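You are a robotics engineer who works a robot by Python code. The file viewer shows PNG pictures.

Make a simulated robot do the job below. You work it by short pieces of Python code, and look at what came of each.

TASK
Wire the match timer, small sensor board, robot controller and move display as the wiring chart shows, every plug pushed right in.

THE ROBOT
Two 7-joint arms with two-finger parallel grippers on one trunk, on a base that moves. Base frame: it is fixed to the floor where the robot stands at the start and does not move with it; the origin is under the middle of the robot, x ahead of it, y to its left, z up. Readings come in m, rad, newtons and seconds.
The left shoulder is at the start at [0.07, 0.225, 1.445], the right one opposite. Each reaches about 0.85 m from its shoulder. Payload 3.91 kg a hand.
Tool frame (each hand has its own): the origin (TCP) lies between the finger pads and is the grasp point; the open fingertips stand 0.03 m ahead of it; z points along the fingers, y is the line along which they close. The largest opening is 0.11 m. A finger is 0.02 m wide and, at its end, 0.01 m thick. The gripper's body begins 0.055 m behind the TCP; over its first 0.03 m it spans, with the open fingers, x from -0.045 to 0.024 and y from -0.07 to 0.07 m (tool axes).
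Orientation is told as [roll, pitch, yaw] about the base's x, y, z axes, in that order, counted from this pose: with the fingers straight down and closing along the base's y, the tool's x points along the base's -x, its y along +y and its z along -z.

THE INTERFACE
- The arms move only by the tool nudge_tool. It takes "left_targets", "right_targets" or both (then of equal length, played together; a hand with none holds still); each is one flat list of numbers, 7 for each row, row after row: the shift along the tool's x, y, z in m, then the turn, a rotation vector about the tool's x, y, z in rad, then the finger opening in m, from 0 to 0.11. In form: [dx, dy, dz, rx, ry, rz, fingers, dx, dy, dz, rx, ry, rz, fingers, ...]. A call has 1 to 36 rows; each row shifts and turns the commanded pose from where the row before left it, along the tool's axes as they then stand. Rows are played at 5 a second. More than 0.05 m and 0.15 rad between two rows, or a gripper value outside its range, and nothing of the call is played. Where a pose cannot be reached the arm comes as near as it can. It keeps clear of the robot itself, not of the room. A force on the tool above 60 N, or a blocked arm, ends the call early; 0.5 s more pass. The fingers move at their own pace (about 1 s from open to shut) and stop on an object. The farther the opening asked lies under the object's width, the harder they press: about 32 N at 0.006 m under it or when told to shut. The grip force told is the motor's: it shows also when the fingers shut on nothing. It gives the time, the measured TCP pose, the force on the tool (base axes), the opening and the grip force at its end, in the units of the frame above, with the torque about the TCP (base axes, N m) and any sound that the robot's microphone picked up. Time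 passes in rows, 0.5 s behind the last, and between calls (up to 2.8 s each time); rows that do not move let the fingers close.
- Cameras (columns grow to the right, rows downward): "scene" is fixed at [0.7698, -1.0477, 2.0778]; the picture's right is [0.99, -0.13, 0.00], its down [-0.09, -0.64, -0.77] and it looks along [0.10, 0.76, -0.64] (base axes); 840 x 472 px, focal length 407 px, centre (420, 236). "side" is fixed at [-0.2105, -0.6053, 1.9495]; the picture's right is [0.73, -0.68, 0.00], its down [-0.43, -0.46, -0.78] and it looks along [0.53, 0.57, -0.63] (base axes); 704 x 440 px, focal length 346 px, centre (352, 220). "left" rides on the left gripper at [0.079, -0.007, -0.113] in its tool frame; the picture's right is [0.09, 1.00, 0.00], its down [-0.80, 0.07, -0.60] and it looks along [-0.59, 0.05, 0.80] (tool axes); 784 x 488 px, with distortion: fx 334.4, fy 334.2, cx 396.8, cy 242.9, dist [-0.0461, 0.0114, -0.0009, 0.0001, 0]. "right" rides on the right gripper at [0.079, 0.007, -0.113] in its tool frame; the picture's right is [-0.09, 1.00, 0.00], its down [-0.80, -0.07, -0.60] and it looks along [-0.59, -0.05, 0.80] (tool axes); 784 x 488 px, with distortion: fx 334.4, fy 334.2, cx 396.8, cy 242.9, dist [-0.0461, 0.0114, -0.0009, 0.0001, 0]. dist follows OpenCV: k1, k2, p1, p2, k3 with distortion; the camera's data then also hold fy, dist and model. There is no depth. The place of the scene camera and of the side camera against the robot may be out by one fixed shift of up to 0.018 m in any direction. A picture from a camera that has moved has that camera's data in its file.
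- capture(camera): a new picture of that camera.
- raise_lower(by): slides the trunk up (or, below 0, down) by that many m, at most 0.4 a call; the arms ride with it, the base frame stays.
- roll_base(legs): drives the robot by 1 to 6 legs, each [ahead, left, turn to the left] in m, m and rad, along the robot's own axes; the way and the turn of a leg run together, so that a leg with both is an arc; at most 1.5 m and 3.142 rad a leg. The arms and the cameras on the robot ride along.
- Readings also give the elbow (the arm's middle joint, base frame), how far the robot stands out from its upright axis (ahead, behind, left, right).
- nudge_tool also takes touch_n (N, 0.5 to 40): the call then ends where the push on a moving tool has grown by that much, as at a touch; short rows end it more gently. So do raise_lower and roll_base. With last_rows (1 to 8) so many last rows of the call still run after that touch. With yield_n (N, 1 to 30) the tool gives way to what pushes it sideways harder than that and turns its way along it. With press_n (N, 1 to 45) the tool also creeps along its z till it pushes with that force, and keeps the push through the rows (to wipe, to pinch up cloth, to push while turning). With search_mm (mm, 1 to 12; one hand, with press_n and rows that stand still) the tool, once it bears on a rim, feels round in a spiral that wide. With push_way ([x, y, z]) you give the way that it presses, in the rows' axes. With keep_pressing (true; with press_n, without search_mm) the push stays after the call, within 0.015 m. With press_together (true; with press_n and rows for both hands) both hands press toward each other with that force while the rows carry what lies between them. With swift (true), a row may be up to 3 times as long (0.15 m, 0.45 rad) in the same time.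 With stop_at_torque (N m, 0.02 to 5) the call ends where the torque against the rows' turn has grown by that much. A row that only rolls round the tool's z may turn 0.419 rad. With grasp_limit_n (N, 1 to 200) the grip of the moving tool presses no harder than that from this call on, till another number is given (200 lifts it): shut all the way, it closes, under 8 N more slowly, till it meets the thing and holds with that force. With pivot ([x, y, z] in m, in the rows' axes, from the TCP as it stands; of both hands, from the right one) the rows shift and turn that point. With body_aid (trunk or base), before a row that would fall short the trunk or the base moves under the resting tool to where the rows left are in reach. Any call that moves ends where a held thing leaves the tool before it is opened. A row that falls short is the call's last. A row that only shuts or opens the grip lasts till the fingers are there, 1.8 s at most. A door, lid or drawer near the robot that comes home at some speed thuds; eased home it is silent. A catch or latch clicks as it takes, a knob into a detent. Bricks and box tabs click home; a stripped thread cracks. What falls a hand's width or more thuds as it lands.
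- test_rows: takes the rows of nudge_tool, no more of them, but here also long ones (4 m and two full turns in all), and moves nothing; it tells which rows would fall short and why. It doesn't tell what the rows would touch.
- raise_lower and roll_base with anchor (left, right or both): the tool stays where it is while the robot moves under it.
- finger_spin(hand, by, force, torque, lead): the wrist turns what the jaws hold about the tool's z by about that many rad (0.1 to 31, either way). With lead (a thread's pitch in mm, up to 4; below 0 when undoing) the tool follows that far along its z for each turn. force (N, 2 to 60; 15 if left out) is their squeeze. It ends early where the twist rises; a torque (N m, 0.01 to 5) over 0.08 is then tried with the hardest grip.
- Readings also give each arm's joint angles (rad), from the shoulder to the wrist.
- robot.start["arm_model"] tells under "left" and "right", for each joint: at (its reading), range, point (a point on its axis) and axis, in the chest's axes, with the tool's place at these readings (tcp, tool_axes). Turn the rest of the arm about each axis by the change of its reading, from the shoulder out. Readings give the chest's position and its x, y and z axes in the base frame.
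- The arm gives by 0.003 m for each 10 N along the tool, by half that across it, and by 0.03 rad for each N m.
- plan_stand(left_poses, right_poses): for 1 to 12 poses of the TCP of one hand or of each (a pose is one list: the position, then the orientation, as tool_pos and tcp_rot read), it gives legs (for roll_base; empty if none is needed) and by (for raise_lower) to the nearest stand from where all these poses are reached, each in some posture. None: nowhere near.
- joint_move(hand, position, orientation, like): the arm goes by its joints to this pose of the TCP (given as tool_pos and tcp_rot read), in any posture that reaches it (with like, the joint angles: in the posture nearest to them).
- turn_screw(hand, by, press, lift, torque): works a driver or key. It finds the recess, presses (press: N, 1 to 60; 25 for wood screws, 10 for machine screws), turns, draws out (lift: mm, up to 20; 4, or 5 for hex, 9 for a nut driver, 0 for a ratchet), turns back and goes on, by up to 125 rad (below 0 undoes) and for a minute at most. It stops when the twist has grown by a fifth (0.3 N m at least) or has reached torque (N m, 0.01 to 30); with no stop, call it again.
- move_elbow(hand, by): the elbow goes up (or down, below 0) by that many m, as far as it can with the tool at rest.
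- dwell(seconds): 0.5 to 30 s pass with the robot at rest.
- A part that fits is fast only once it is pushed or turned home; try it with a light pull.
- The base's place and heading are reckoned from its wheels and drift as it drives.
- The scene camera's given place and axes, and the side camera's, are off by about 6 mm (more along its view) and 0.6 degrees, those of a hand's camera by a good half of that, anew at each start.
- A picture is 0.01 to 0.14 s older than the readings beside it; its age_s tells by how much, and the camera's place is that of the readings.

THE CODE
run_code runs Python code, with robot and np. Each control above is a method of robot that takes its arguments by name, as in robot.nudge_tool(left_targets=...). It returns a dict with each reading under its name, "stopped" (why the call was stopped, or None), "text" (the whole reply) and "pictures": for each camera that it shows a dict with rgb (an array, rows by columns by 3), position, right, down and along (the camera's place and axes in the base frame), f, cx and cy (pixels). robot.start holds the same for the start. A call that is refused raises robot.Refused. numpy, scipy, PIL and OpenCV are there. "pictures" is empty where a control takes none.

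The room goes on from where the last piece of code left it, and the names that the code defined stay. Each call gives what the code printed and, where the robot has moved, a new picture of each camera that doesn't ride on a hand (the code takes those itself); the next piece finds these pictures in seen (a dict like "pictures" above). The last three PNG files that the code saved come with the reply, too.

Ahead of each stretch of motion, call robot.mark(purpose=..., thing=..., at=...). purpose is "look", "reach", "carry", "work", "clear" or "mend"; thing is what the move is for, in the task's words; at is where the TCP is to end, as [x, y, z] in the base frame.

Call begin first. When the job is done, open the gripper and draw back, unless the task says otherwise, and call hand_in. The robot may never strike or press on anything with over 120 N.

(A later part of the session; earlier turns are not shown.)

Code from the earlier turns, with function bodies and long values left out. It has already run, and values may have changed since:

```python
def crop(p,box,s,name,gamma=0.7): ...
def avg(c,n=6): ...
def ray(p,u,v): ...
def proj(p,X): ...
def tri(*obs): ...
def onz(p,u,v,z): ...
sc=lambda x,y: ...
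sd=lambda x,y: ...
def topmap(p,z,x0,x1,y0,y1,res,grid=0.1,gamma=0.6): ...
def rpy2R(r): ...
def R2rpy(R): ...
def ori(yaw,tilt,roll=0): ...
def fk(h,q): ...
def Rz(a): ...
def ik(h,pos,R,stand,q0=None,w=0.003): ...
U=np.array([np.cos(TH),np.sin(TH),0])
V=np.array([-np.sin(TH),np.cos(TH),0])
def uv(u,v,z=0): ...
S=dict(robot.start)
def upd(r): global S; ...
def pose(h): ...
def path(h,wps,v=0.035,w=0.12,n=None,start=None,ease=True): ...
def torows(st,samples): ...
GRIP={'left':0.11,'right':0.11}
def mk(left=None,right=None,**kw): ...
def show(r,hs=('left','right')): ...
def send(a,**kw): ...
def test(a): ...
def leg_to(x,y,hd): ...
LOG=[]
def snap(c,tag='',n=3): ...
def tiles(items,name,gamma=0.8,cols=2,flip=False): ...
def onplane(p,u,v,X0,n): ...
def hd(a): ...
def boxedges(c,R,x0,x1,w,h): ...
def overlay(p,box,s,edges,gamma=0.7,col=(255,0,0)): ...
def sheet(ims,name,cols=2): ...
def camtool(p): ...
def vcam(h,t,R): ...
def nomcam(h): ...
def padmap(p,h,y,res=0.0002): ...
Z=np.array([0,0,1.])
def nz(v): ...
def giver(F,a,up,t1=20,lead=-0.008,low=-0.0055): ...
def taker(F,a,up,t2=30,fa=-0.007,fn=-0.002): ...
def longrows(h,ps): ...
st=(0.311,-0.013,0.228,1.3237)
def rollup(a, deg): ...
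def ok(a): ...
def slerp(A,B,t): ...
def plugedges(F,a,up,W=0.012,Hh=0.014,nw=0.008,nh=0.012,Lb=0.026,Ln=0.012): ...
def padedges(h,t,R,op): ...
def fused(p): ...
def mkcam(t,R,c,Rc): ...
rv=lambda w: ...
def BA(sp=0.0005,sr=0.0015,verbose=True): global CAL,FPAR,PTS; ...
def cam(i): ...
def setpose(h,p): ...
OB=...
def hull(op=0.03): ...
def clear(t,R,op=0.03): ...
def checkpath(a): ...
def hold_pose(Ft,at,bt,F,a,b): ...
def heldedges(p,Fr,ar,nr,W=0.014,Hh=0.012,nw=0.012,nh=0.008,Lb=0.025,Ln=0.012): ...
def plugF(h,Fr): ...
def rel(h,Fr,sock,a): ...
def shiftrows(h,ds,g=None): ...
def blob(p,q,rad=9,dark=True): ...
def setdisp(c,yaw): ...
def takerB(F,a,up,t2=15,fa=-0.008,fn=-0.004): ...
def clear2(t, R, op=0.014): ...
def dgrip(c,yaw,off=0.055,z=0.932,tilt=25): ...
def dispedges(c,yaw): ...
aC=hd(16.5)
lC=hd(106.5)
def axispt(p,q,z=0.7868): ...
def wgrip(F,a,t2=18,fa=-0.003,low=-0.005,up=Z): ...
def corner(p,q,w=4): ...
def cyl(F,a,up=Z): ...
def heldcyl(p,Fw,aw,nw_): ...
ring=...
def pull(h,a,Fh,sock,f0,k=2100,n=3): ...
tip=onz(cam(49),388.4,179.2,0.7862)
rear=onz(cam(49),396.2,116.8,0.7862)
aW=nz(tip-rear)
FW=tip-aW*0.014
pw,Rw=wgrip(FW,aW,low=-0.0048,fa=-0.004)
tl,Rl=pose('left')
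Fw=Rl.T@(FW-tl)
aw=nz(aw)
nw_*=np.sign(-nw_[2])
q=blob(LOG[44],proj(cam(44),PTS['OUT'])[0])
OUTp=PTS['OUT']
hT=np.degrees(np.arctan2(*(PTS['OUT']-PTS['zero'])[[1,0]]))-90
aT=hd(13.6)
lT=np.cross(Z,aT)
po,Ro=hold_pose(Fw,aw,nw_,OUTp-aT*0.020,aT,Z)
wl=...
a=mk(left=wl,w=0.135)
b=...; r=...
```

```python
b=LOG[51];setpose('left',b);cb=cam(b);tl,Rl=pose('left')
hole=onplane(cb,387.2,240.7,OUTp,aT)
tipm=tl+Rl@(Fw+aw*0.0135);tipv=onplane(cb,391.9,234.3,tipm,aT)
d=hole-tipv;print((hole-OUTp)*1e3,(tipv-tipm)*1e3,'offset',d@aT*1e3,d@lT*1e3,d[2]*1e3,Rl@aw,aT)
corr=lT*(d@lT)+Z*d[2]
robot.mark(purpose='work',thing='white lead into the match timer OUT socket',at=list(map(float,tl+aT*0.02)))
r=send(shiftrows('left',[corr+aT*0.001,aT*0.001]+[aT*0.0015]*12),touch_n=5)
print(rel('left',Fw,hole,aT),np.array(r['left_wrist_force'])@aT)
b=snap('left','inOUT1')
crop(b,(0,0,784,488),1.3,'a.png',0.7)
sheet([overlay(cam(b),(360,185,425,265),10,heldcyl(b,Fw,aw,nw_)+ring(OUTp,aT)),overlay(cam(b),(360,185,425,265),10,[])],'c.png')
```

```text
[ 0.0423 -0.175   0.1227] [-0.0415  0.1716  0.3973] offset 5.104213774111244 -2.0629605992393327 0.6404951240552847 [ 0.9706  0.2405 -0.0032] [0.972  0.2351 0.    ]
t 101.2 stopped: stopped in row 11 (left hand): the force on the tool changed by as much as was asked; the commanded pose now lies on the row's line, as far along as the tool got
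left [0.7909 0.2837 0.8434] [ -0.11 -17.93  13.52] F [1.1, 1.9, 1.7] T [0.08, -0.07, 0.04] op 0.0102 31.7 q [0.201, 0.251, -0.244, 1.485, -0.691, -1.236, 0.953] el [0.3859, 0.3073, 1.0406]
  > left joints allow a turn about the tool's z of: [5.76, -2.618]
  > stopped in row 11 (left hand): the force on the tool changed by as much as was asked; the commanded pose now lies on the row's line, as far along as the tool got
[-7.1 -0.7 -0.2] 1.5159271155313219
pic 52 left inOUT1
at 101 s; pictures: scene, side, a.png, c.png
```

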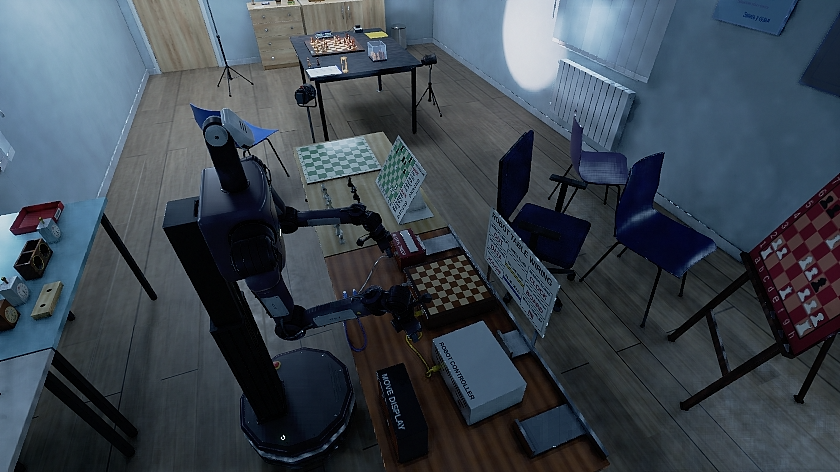

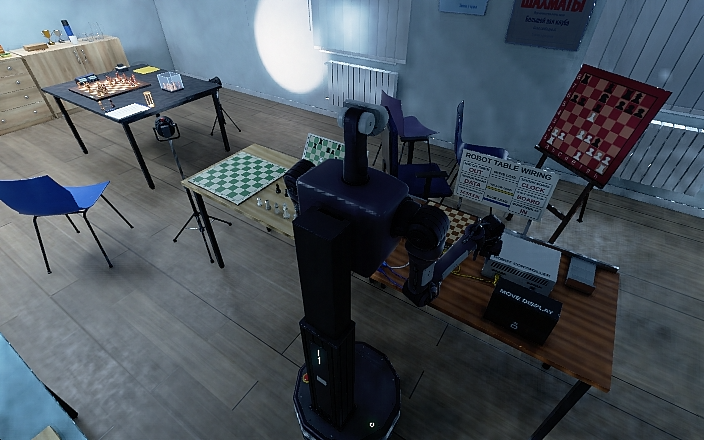

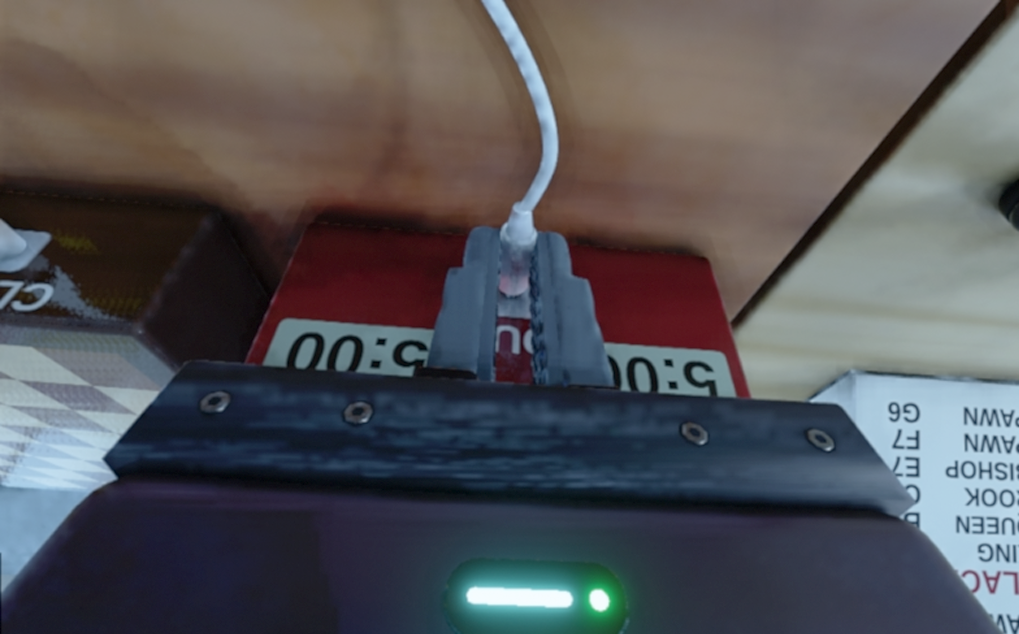

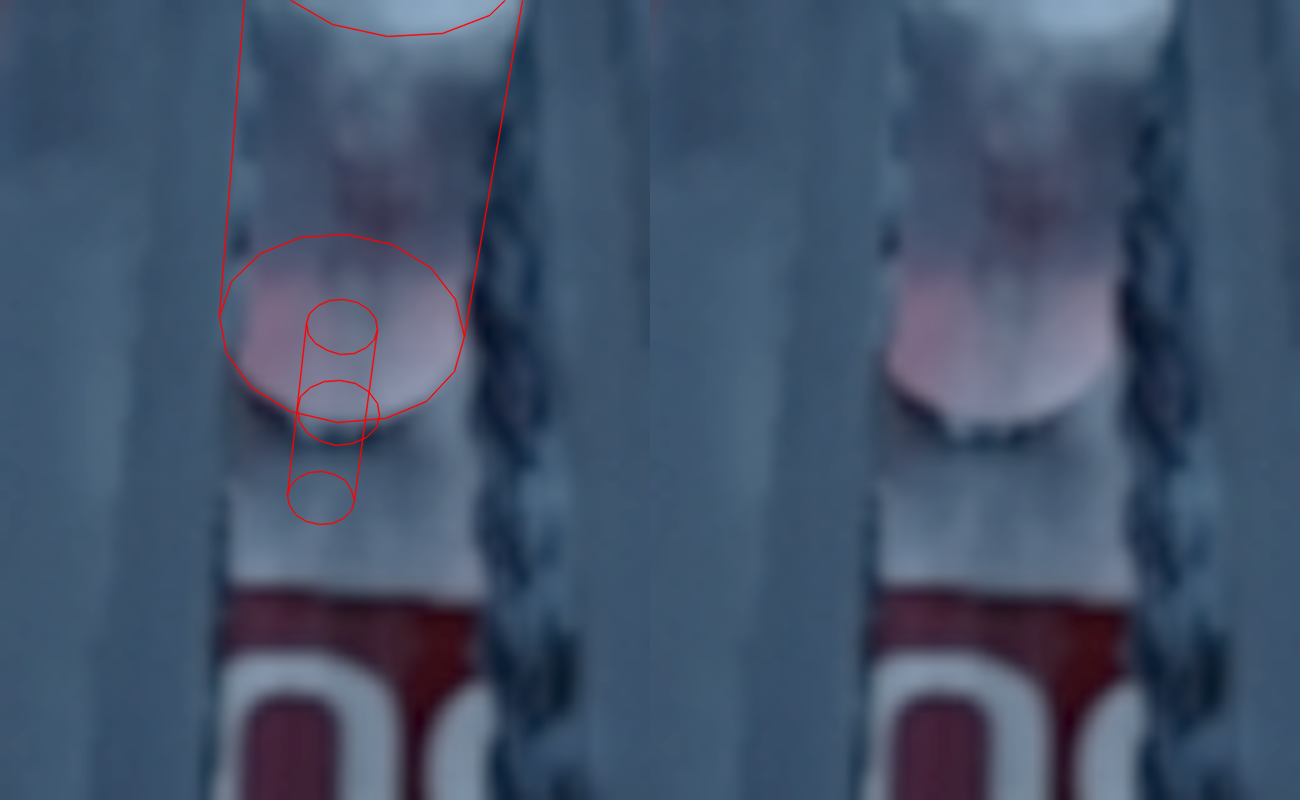

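```python
r=send(shiftrows('left',[aT*0.0016]*8+[aT*0]*2),touch_n=24)
print(rel('left',Fw,hole,aT),np.array(r['left_wrist_force'])@aT)
b=snap('left','inOUT2')
if 'snap' in r['text']:
    r=pull('left',aT,Fw,hole,-np.array(r['left_wrist_force'])@aT,k=2200,n=2.5)
b2=snap('left','pullOUT')
sheet([overlay(cam(x),(360,185,425,265),8,heldcyl(x,Fw,aw,nw_)+ring(OUTp,aT)) for x in(b,b2)],'c.png')
for x in(LOG[52],b,b2):
    q=proj(cam(x),PTS['dot1'])[0];print(q,blob(x,q,5))
```

```text
t 103.4 stopped: None
left [0.8012 0.2861 0.8427] [ -0.23 -17.48  13.35] F [-2.9, -1.3, 0.8] T [-0.03, 0.06, 0.03] op 0.0102 31.7 q [0.243, 0.236, -0.244, 1.429, -0.689, -1.232, 0.935] el [0.399, 0.3037, 1.0458]
  > left joints allow a turn about the tool's z of: [5.76, -2.618]
[ 3.2 -1.  -1. ] -3.124371648711151
pic 53 left inOUT2
pic 54 left pullOUT
[293.7921 261.1906] [292.7483 262.5005]
[290.7568 251.3485] [291.2906 246.9023]
[290.7568 251.3485] [291.3183 246.9053]
at 103 s; pictures: scene, side, c.png
```

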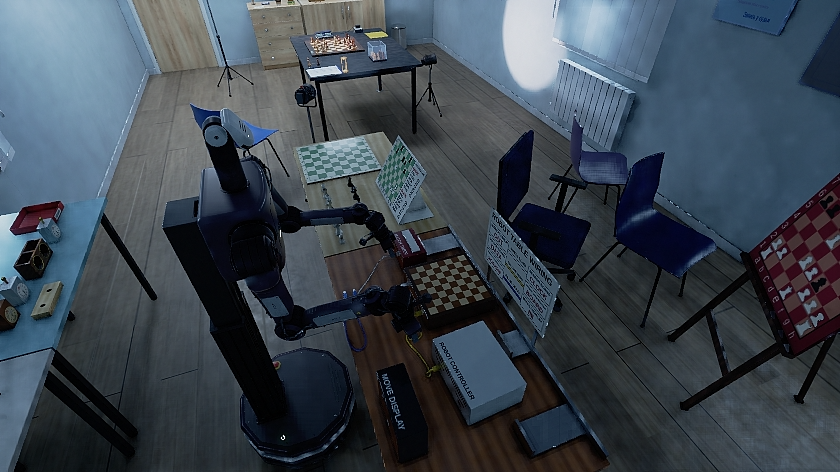

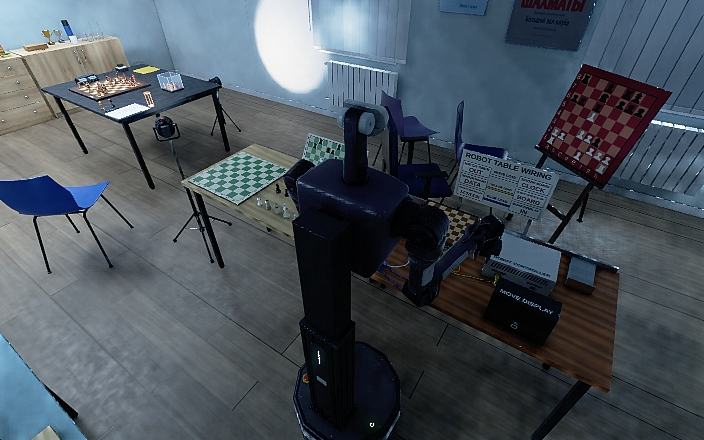

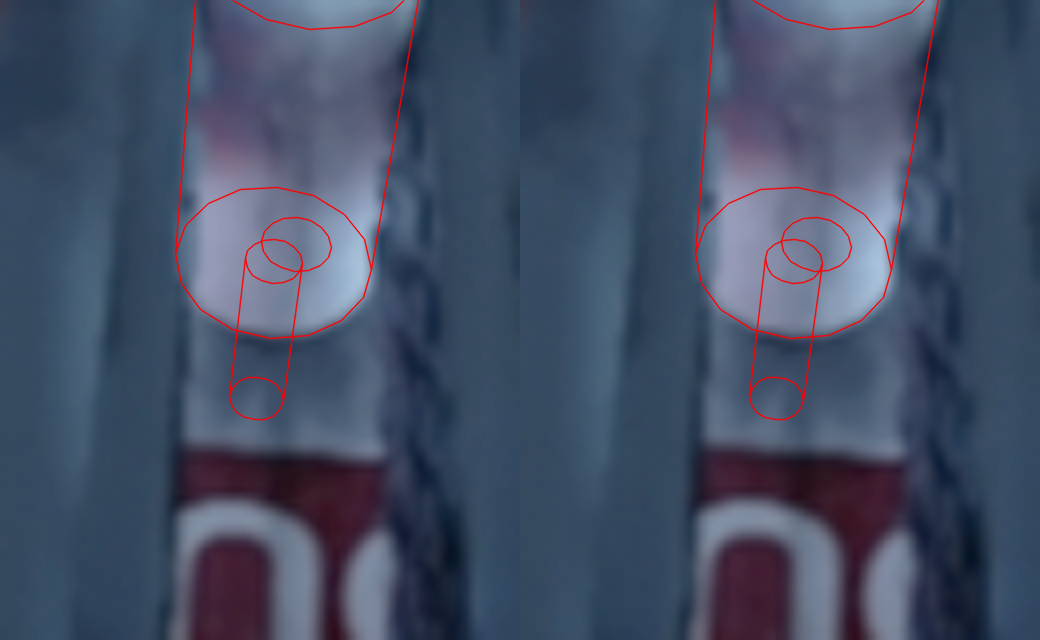

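```python
r=send(shiftrows('left',[aT*0.002]*11),touch_n=9)
print(rel('left',Fw,hole,aT),np.array(r['left_wrist_force'])@aT)
b=snap('left','inOUT3')
sheet([overlay(cam(b),(360,185,425,265),8,heldcyl(b,Fw,aw,nw_))],'c.png')
crop(b,(0,0,784,488),1.3,'a.png',0.7)
```

```text
t 105.5 stopped: stopped in row 8 (left hand): the force on the tool changed by as much as was asked; the commanded pose now lies on the row's line, as far along as the tool got
left [0.811  0.2882 0.8415] [ -0.34 -17.42  13.46] F [-0.8, -1.4, 0.1] T [-0.04, 0.07, 0.02] op 0.0102 32.1 q [0.271, 0.23, -0.244, 1.393, -0.686, -1.227, 0.923] el [0.4067, 0.3045, 1.0448]
  > left joints allow a turn about the tool's z of: [5.76, -2.618]
  > stopped in row 8 (left hand): the force on the tool changed by as much as was asked; the commanded pose now lies on the row's line, as far along as the tool got
[13.2 -1.2 -2.3] -1.106767758806463
pic 55 left inOUT3
at 105 s; pictures: scene, side, c.png, a.png
```

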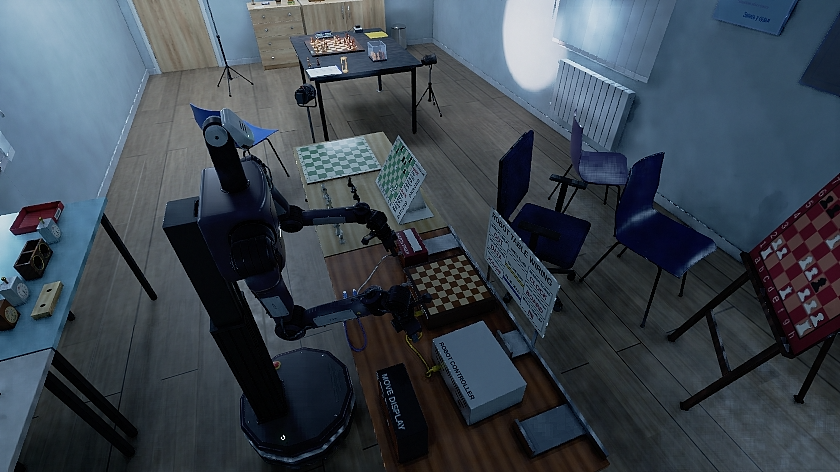

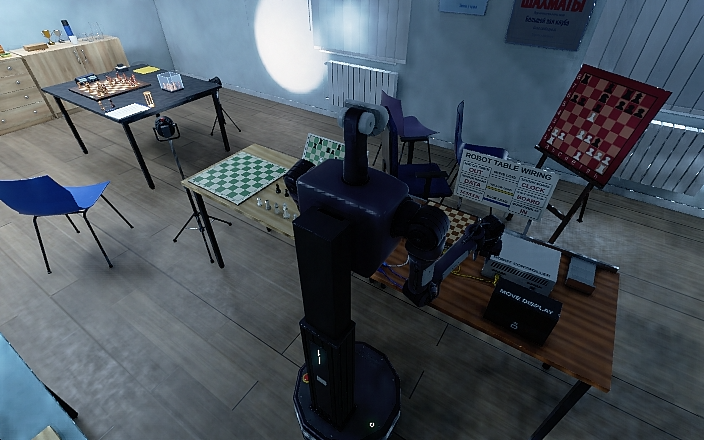

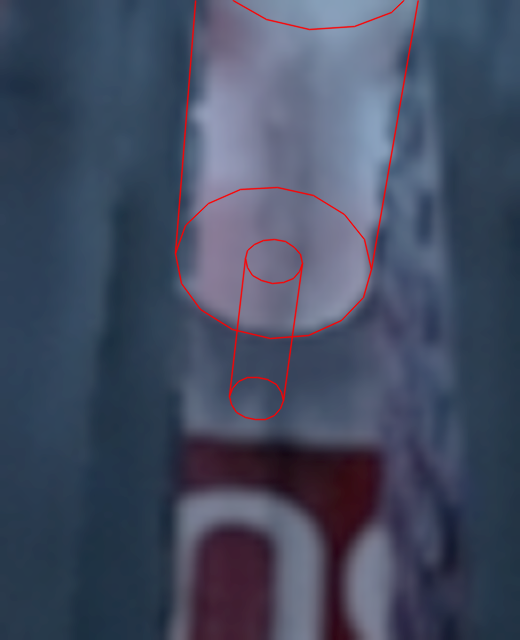

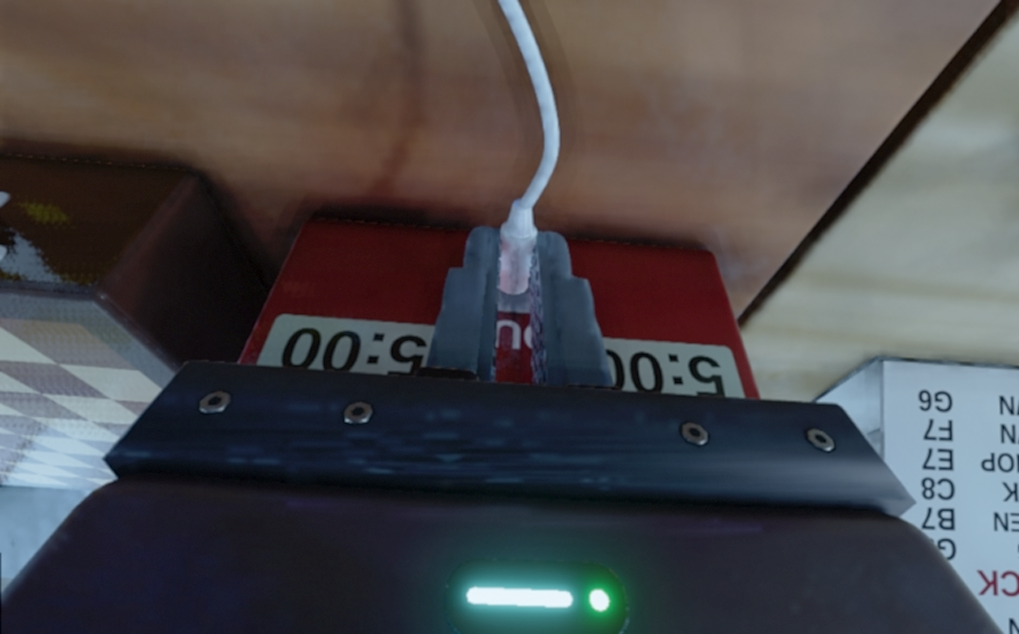

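```python
r=send(shiftrows('left',[aT*0.0016+Z*0.0002]*7+[aT*0]*2),touch_n=24)
print(rel('left',Fw,hole,aT),np.array(r['left_wrist_force'])@aT)
b=snap('left','inOUT4')
if 'snap' in r['text']:
    r=pull('left',aT,Fw,hole,-np.array(r['left_wrist_force'])@aT,k=2200,n=2.5)
b2=snap('left','pullOUT')
sheet([overlay(cam(x),(360,185,425,265),8,heldcyl(x,Fw,aw,nw_)) for x in(b,b2)],'c.png')
```

```text
t 107.4 stopped: None
left [0.8152 0.2894 0.8432] [ -0.34 -16.73  13.58] F [-16.9, -4.3, 1.8] T [-0.12, 0.46, 0.02] op 0.0102 32.0 q [0.304, 0.215, -0.239, 1.347, -0.691, -1.232, 0.915] el [0.4159, 0.2988, 1.0467]
  > left joints allow a turn about the tool's z of: [5.76, -2.443]
  > heard: snap
[17.3 -1.  -0.8] -17.43725199611857
pic 56 left inOUT4
t 108.7 stopped: None
left [0.815  0.2892 0.8442] [ -0.52 -17.82  13.81] F [2.4, 0.4, -2.4] T [-0.03, 0.03, 0.04] op 0.0102 32.2 q [0.274, 0.23, -0.248, 1.391, -0.674, -1.22, 0.922] el [0.4086, 0.3051, 1.0447]
  > left joints allow a turn about the tool's z of: [5.76, -2.618]
pull [17.5 -1.2  0.6] 2.426763246629547
pic 57 left pullOUT
at 109 s; pictures: scene, side, c.png
```

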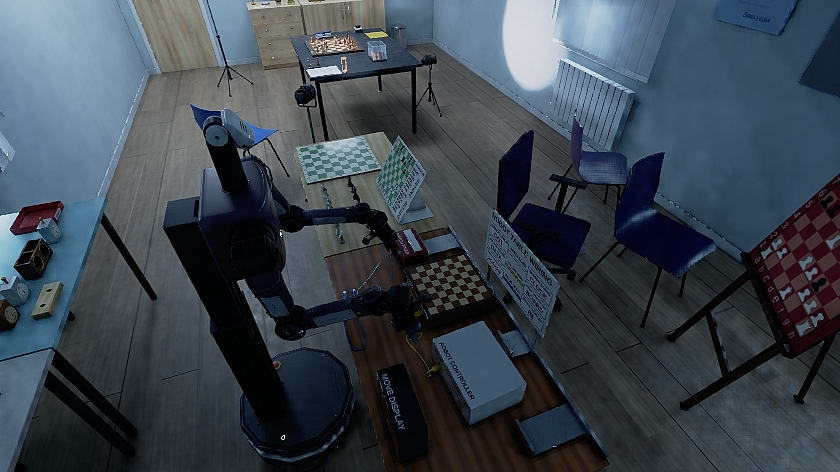

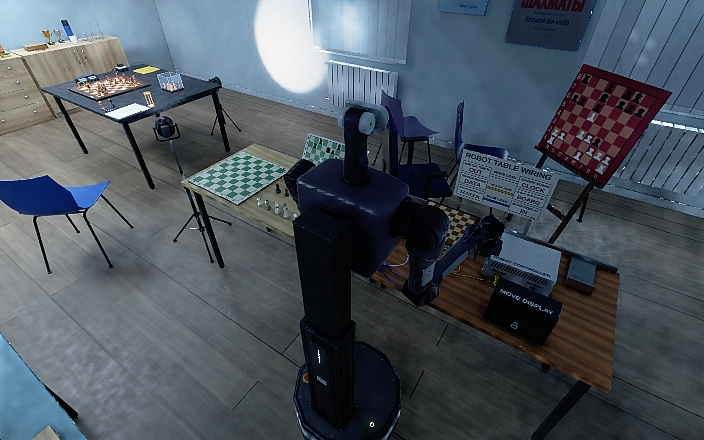

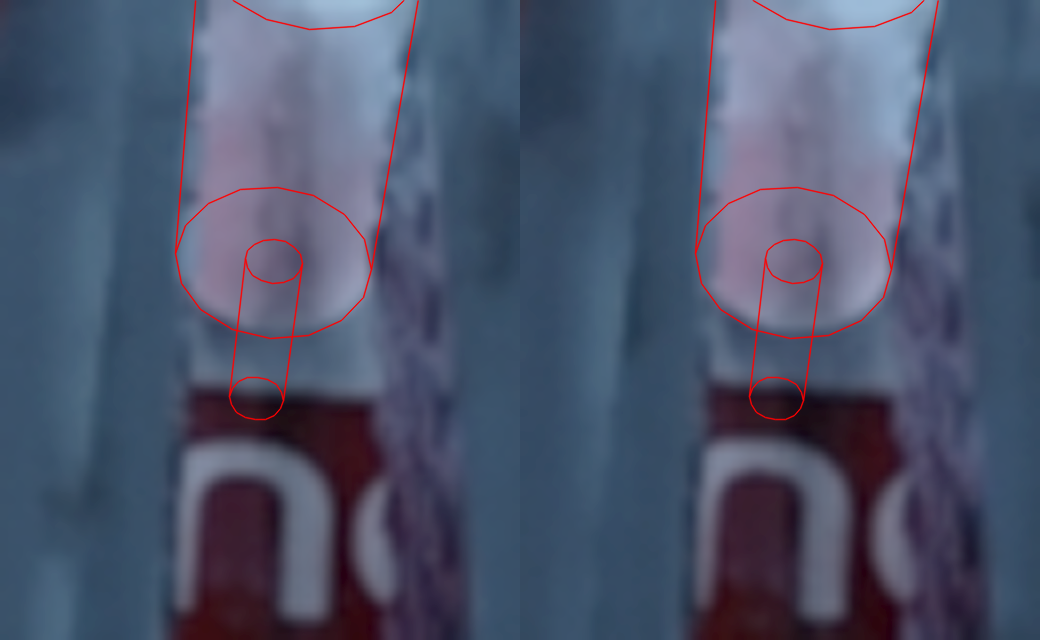

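```python
tiles([(LOG[41],(495,175,625,265),8),(LOG[49],(450,175,570,265),8)],'a.png',0.6,cols=1)
tiles([(LOG[16],(0,130,130,220),8)],'b.png',0.6)
c=snap('right','lookBlue');crop(c,(0,0,784,488),1.3,'c.png',0.7)
```

```text
pic 58 right lookBlue
at 109 s; pictures: a.png, b.png, c.png
```

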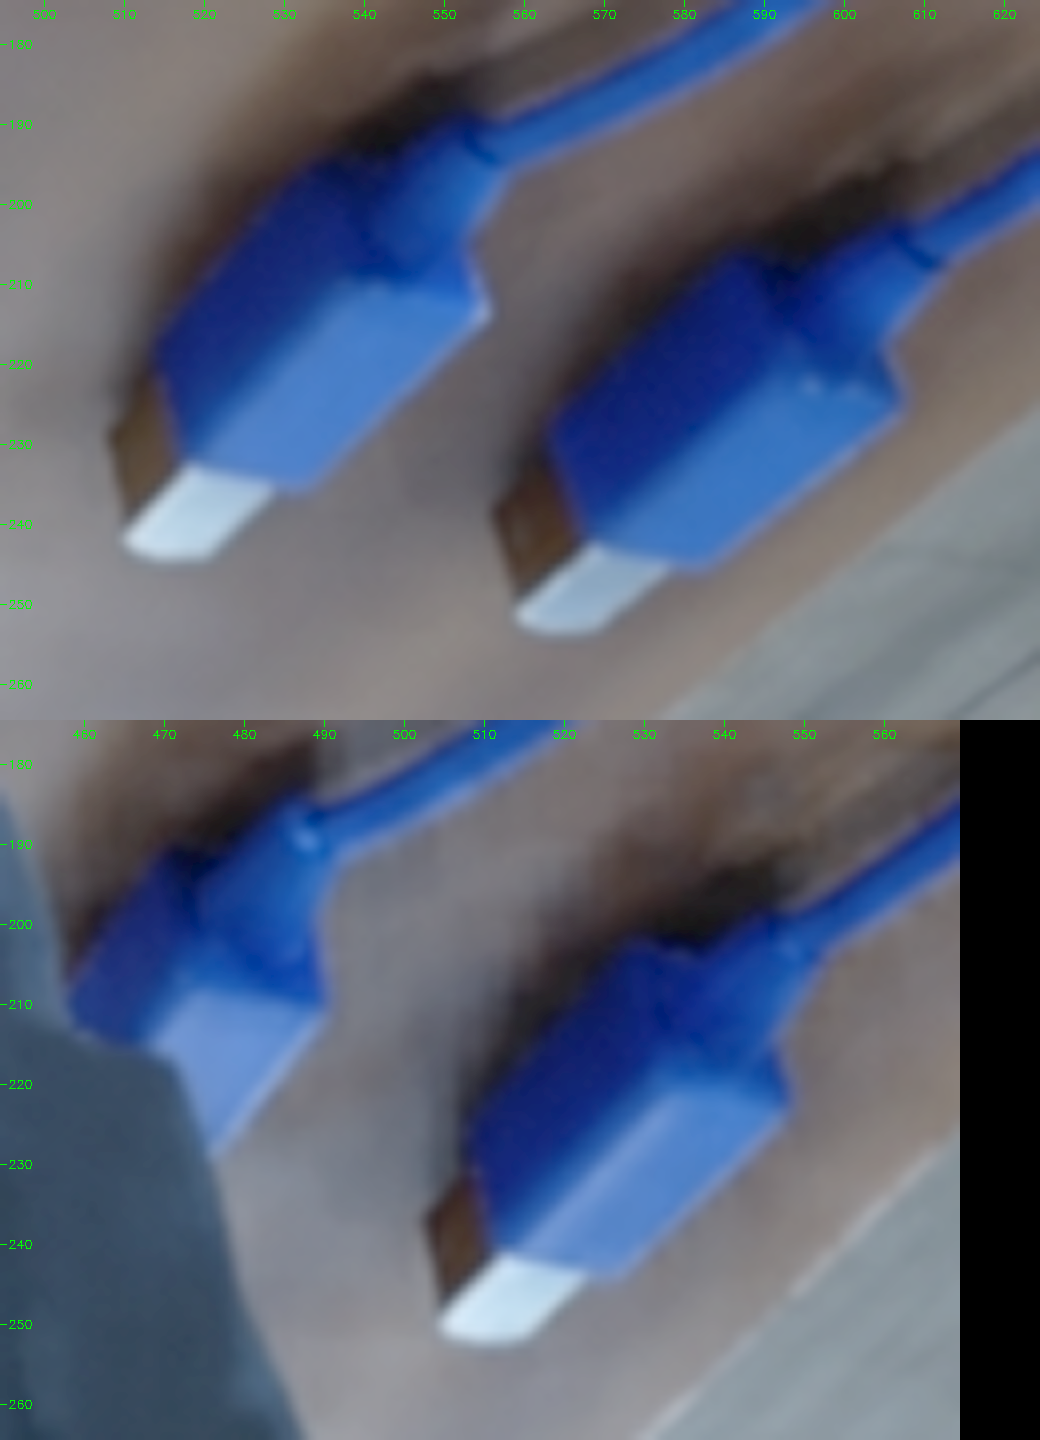

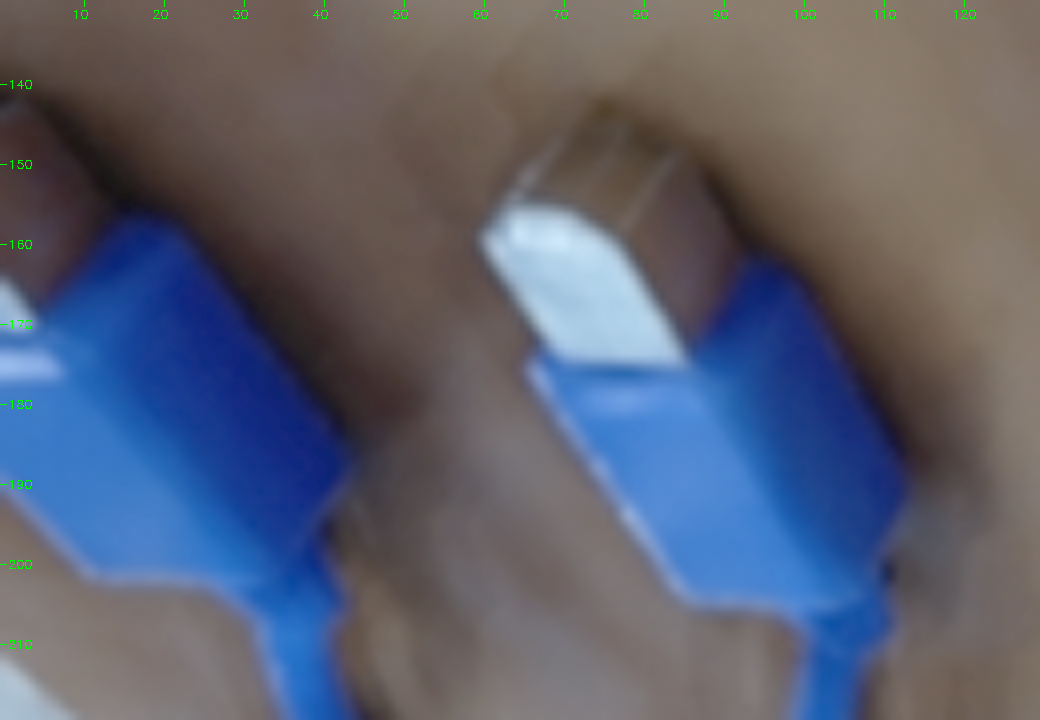

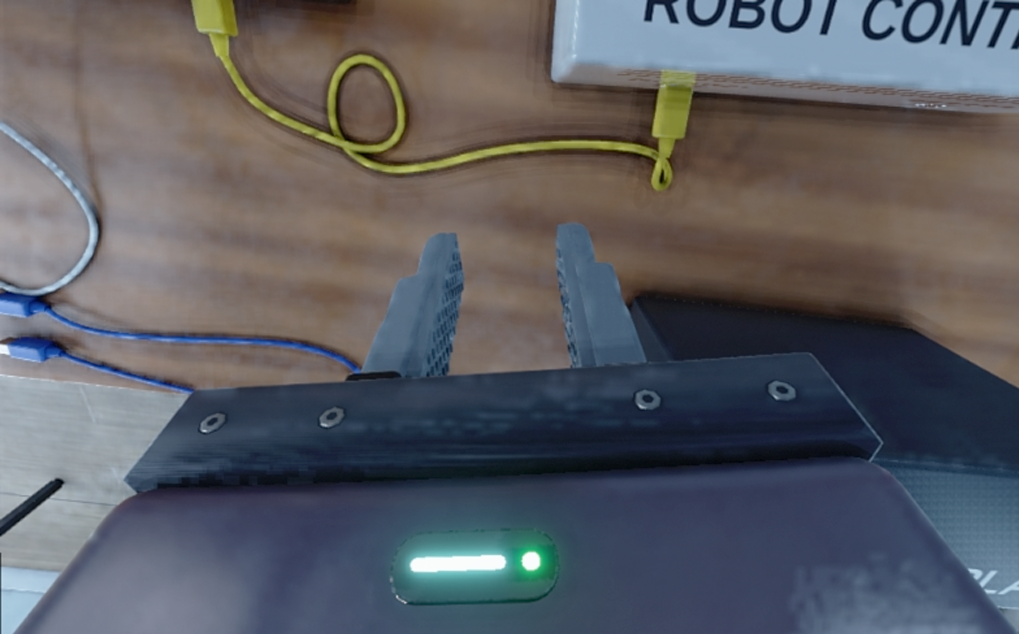

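```python
bi,e=tri((cam(7),143,174.3),(cam(16),68,155.3),(cam(41),515.5,244.3));print(bi,e)
bo,e=tri((cam(7),59,163.5),(cam(41),565,253.5),(cam(49),510.5,252.2));print(bo,e)
zb=bi[2]+0.0008
bi0=onz(cam(16),77.5,175.3,zb);bo0=onz(cam(7),70.5,184.5,zb);print(bi0,bo0,onz(cam(7),149,193.7,zb))
for p,qs in[(41,[(555.5,214),(532,235.8)]),(41,[(607.5,225),(582,245.7)])]:
    A,B=[onz(cam(p),*q,0.795) for q in qs];print(np.degrees(np.arctan2(*(B-A)[[1,0]])),np.linalg.norm(B-A))
aI=hd(94);FI=np.r_[bi0[:2],0.7875];aO=hd(94);FO=np.r_[bo0[:2],0.7875]
E=plugedges(FI,aI,Z,W=0.012,Lb=0.025,Ln=0.013)+plugedges(FO,aO,Z,W=0.012,Lb=0.025,Ln=0.013)
sheet([overlay(cam(41),(495,175,625,265),5,E),overlay(cam(7),(40,140,190,230),5,E),overlay(cam(58),(0,180,110,290),5,E)],'a.png')
print([onz(cam(58),*q,0.783) for q in[(0,218),(30,221),(60,207),(74,175)]])
```

```text
[0.635  0.1242 0.7917] [np.float64(0.0009230887976039663), np.float64(0.0005541525646493112), np.float64(0.0014641086187616747)]
[0.5939 0.1163 0.7917] [np.float64(0.001820580354252455), np.float64(0.0009545207755898278), np.float64(0.0012063629603527872)]
[0.6369 0.1104 0.7925] [0.5979 0.1039 0.7925] [0.6375 0.1111 0.7925]
97.44907277409095 0.023868344990002177
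100.33641397782543 0.024197494085099656
[array([0.6497, 0.1148, 0.783 ]), array([0.657 , 0.0855, 0.783 ]), array([0.6837, 0.0545, 0.783 ]), array([0.7223, 0.0391, 0.783 ])]
at 109 s; pictures: a.png
```

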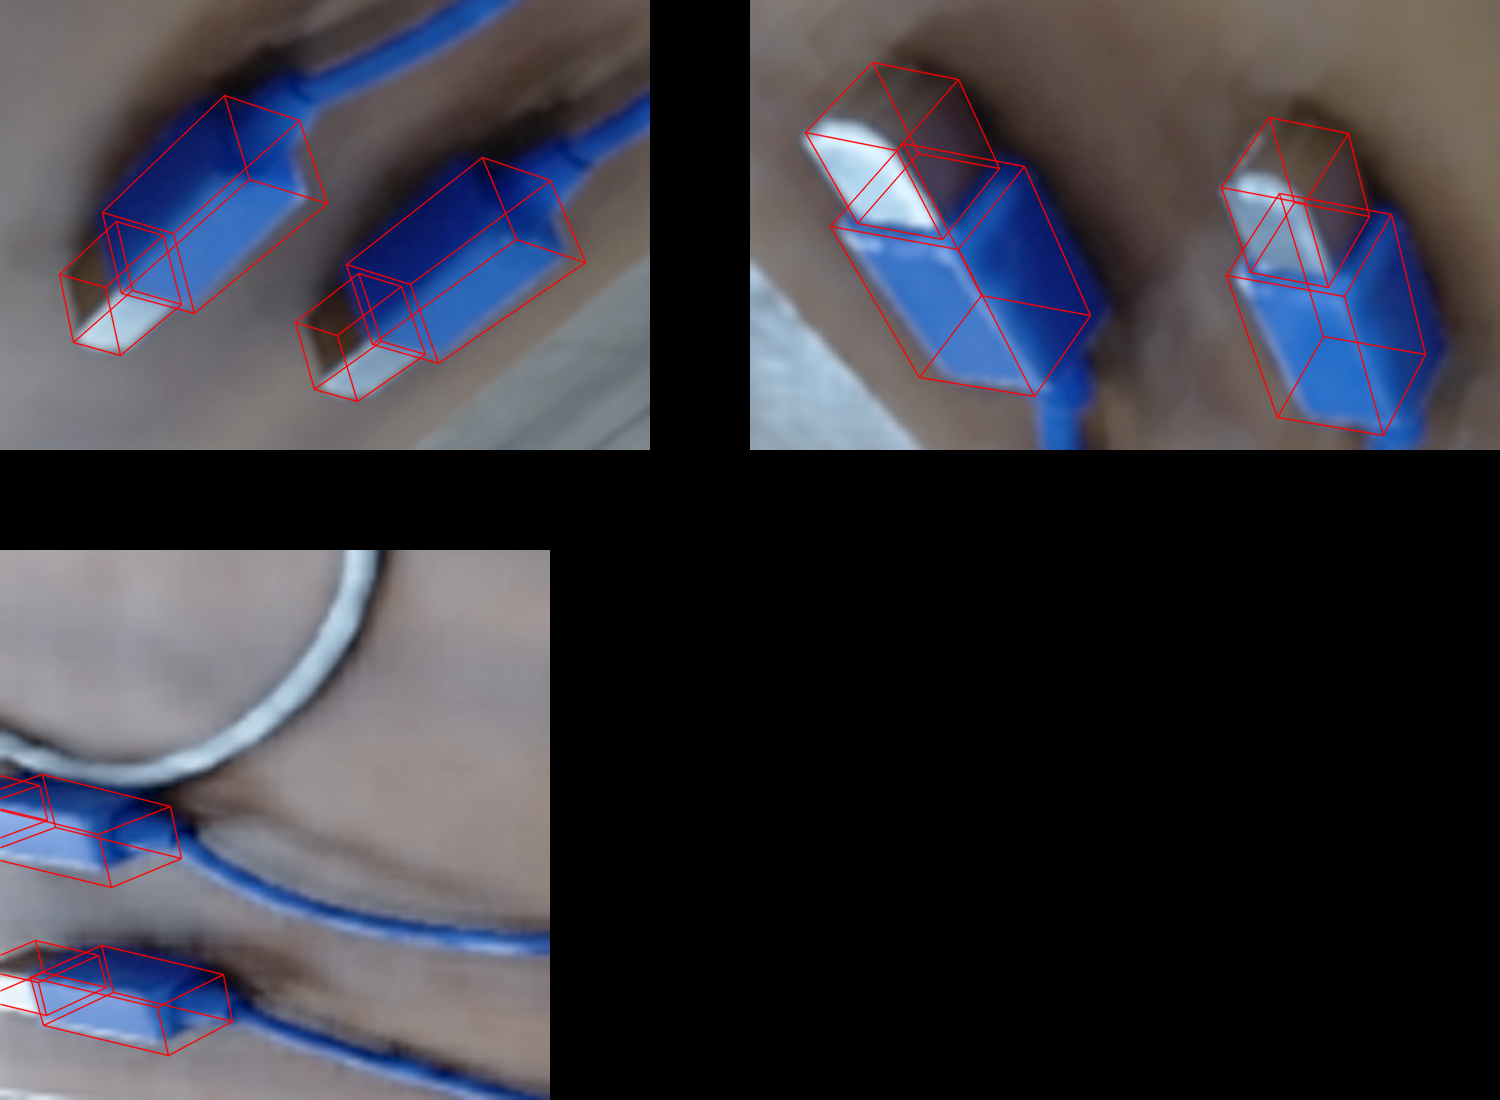

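```python
aI=hd(98);FI=np.array([0.6378,0.1108,0.7870])
setpose('left',LOG[57]);setpose('right',LOG[58]);tl,Rl=pose('left');tr,Rr_=pose('right');GRIP['left']=0.026
SCRt=PTS['SCREEN']+np.array([0.0012,-0.0008,-0.0015])
for t1,ro in[(9,8),(9,12),(5,12),(9,16)]:
    pg,Rg=giver(FI,aI,rollup(aI,ro),t1=t1,lead=-0.007,low=-0.002)
    wl=[(tl+Z*0.026-aT*0.012,Rl,0.026),((tl+pg)/2+Z*0.05,rv(-V*np.radians(8))@slerp(Rl,Rg,0.55),0.023),(pg+Z*0.03,Rg,0.023),(pg,Rg,0.023)]
    print(t1,ro,ok(mk(left=wl,w=0.135)))
for H in([0.77,-0.08,0.905],[0.79,-0.06,0.905]):
    H=np.array(H);aH=hd(38)
    pg,Rg=giver(FI,aI,rollup(aI,10),t1=9,lead=-0.007,low=-0.002)
    ph,Rh=giver(H,aH,hd(128),t1=9,lead=-0.007,low=-0.002);pt,Rt=takerB(H,aH,Z,t2=12)
    a={'left_targets':longrows('left',[wl[0][:2],wl[1][:2],(pg+Z*0.03,Rg),(pg,Rg),(pg+Z*0.06,slerp(Rg,Rh,0.15)),(ph,Rh),(ph,Rh)]),'right_targets':longrows('right',[pose('right')]*5+[(pt-0.045*Rt[:,2],Rt),(pt,Rt)])}
    print(H,ok(a))
seq=[(pt,Rt),takerB(SCRt-aC*0.04+lC*0.2+Z*0.07,aC,Z,12),takerB(SCRt-aC*0.025+lC*0.06+Z*0.04,aC,Z,12),takerB(SCRt-aC*0.02,aC,Z,12),takerB(SCRt+aC*0.012,aC,Z,12)]
print(robot.test_rows(right_targets=longrows('right',seq))['text'])
q,e,pts=ik('right',*seq[-1],st,q0=S['right_joint angles']);print(q,e,pts)
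```

```text
9 8 every row is in reach
9 12 every row is in reach
5 12 every row is in reach
9 16 every row is in reach
[ 0.77  -0.08   0.905] every row is in reach
[ 0.79  -0.06   0.905] every row is in reach
every row is in reach
[ 0.557   0.2851  0.7041  0.8405  0.0456 -1.2963  2.2889] 0.00013334098579075932 [[ 0.4101 -0.1494  1.3241]
 [ 0.426  -0.2176  1.324 ]
 [ 0.4763 -0.2319  1.2509]
 [ 0.6074 -0.2748  1.0913]
 [ 0.8566 -0.4031  1.0358]
 [ 0.9206 -0.4408  1.0257]
 [ 0.9316 -0.4376  0.9719]]
at 109 s; pictures: scene, side
```

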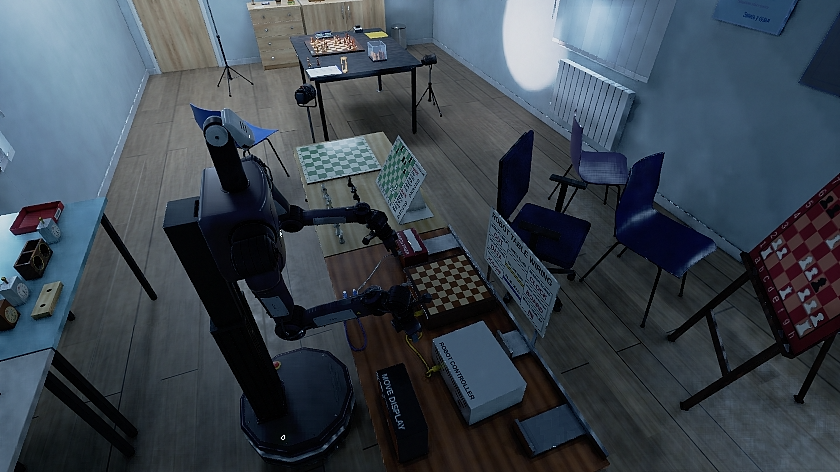

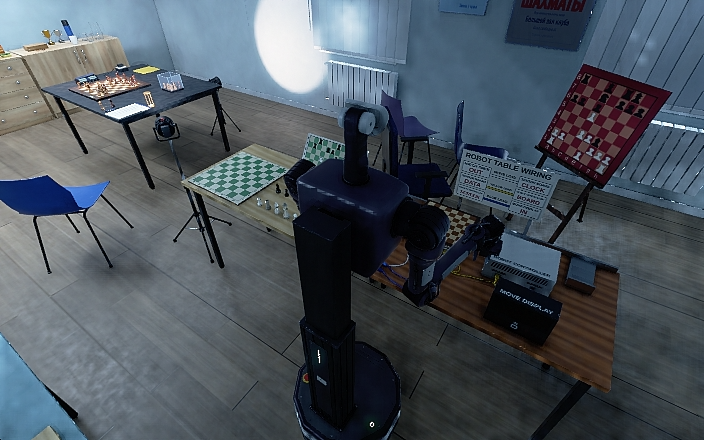

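```python
pg,Rg=giver(FI,aI,rollup(aI,10),t1=8,lead=-0.007,low=-0.002)
wl=[(tl+Z*0.026-aT*0.012,Rl,0.026),((tl+pg)/2+Z*0.05,rv(-V*np.radians(8))@slerp(Rl,Rg,0.55),0.023),(pg+Z*0.028,Rg,0.023)]
a=mk(left=wl,w=0.135);a['left_targets']=[0,0,0,0,0,0,0.026]+a['left_targets']
OB['timer']=(np.array([0.8192,0.2915,0])+aT*0.0175,13.3,0.11,0.092,0.084)
checkpath(a)
robot.mark(purpose='reach',thing='blue lead',at=list(map(float,pg)))
if ok(a).startswith('every'):
    r=send(a)
    b=snap('left','preBI')
    crop(b,(0,0,784,488),1.3,'a.png',0.7)
    sheet([overlay(cam(b),(330,100,470,230),7,plugedges(FI,aI,Z,W=0.012,Lb=0.025,Ln=0.013))],'c.png')
```

```text
left {'table': (0.029, 17), 'timer': (0.003, 1), 'board': (0.077, 1), 'ctrl': (0.386, 17), 'disp': (0.442, 17)}
17 rows: every row is in reach
t 113.0 stopped: None
left [0.6301 0.1149 0.8417] [ 10.03  -7.56 -83.54] F [0.0, 1.0, 0.5] T [0.0, -0.03, 0.0] op 0.0232 0.1 q [0.134, 0.429, -0.712, 1.848, -1.236, -1.141, 0.353] el [0.3533, 0.3414, 1.0484]
  > left joints allow a turn about the tool's z of: [4.538, -5.236]
pic 59 left preBI
at 113 s; pictures: scene, side, a.png, c.png
```

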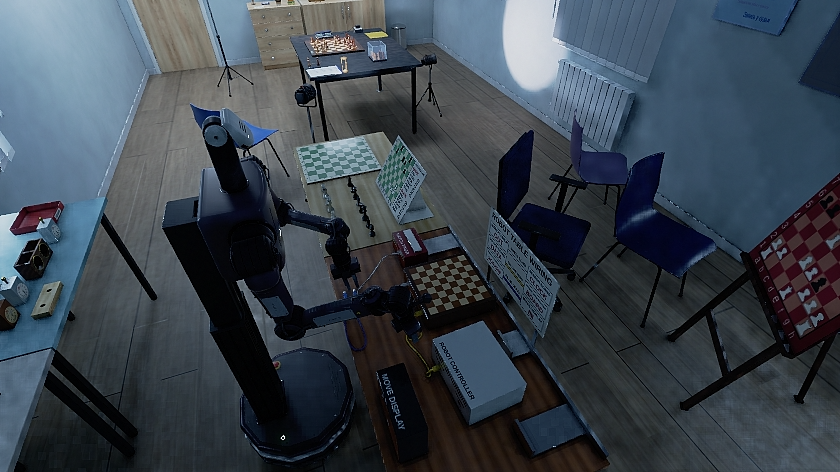

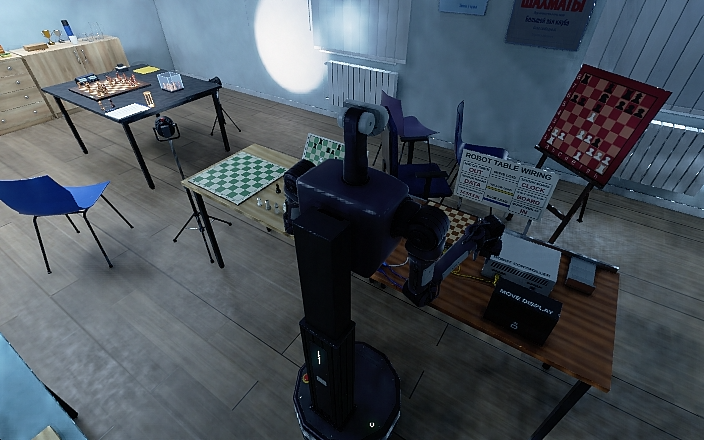

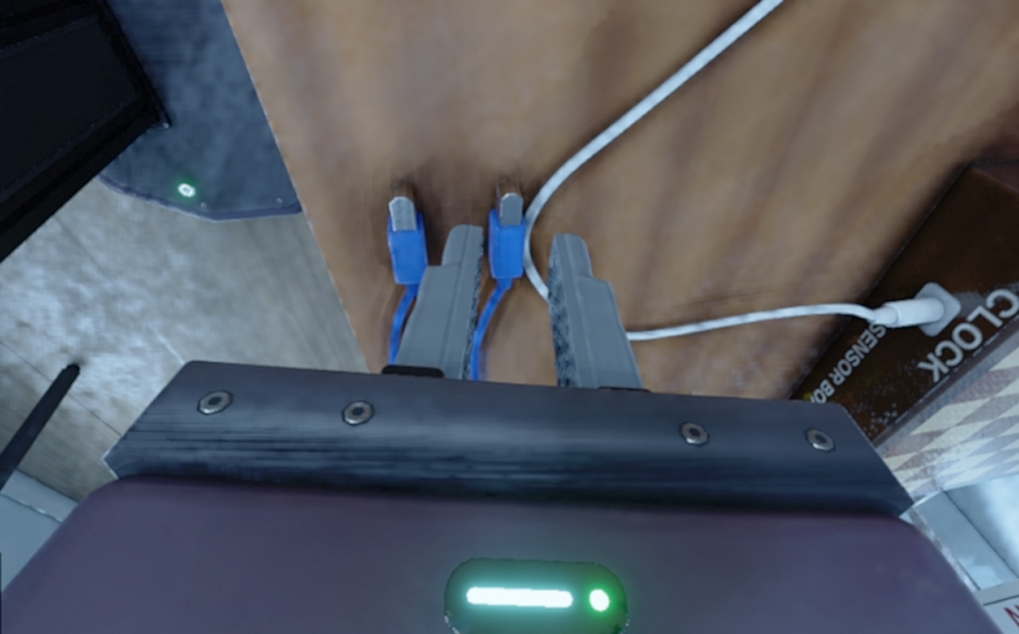

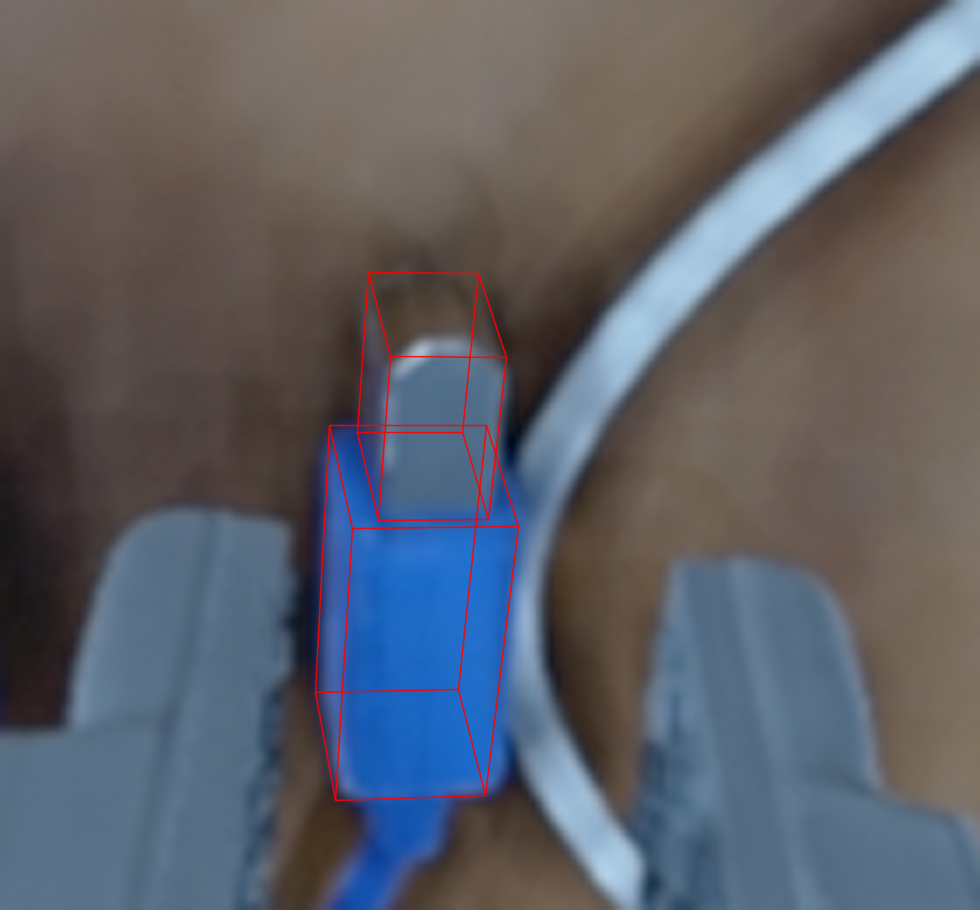

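```python
setpose('left',LOG[59])
aI=hd(99.3);FI=FI+aI*0.0004
pg,Rg=giver(FI,aI,rollup(aI,9),t1=4,lead=-0.007,low=-0.0015)
a=mk(left=[(pg+Z*0.01,Rg,0.023),(pg,Rg,0.023)],v=0.01);print(ok(a))
r=send(a,touch_n=4);print(pg)
if r['stopped'] is None:
    r=send({'left_targets':[0,0,0,0,0,0,0.0]})
b=snap('left','gripBI');setpose('left',b);tl,Rl=pose('left')
def inhand(F,a,tl,Rl):
    Ft=Rl.T@(F-tl);print('raw',Ft);Ft[1]=0;at=Rl.T@a;at[1]=0;at=nz(at);bt=np.cross(at,[0,1,0]);bt*=np.sign(bt@(Rl.T@Z));return Ft,at,bt
Ft,at,bt=inhand(FI,aI,tl,Rl)
sheet([overlay(cam(b),(330,130,470,270),6,plugedges(tl+Rl@Ft,Rl@at,Rl@bt,W=0.012,Lb=0.025,Ln=0.013))],'c.png')
```

```text
every row is in reach
t 114.6 stopped: None
left [0.6313 0.1177 0.8162] [  8.88  -3.78 -81.25] F [0.1, 0.4, 0.3] T [0.01, -0.02, -0.01] op 0.0232 0.1 q [0.164, 0.419, -0.789, 1.759, -1.133, -1.183, 0.323] el [0.3609, 0.3424, 1.0483]
  > left joints allow a turn about the tool's z of: [4.538, -4.887]
[0.6324 0.1155 0.8158]
t 115.4 stopped: None
left [0.6304 0.1178 0.816 ] [  8.88  -3.78 -81.25] F [0.1, 0.7, 4.3] T [-0.01, 0.04, 0.0] op 0.0119 31.6 q [0.162, 0.417, -0.784, 1.761, -1.141, -1.185, 0.326] el [0.3586, 0.3415, 1.0493]
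  > left joints allow a turn about the tool's z of: [4.538, -4.887]
pic 60 left gripBI
raw [-0.0053  0.0007  0.0303]
at 115 s; pictures: scene, side, c.png
```

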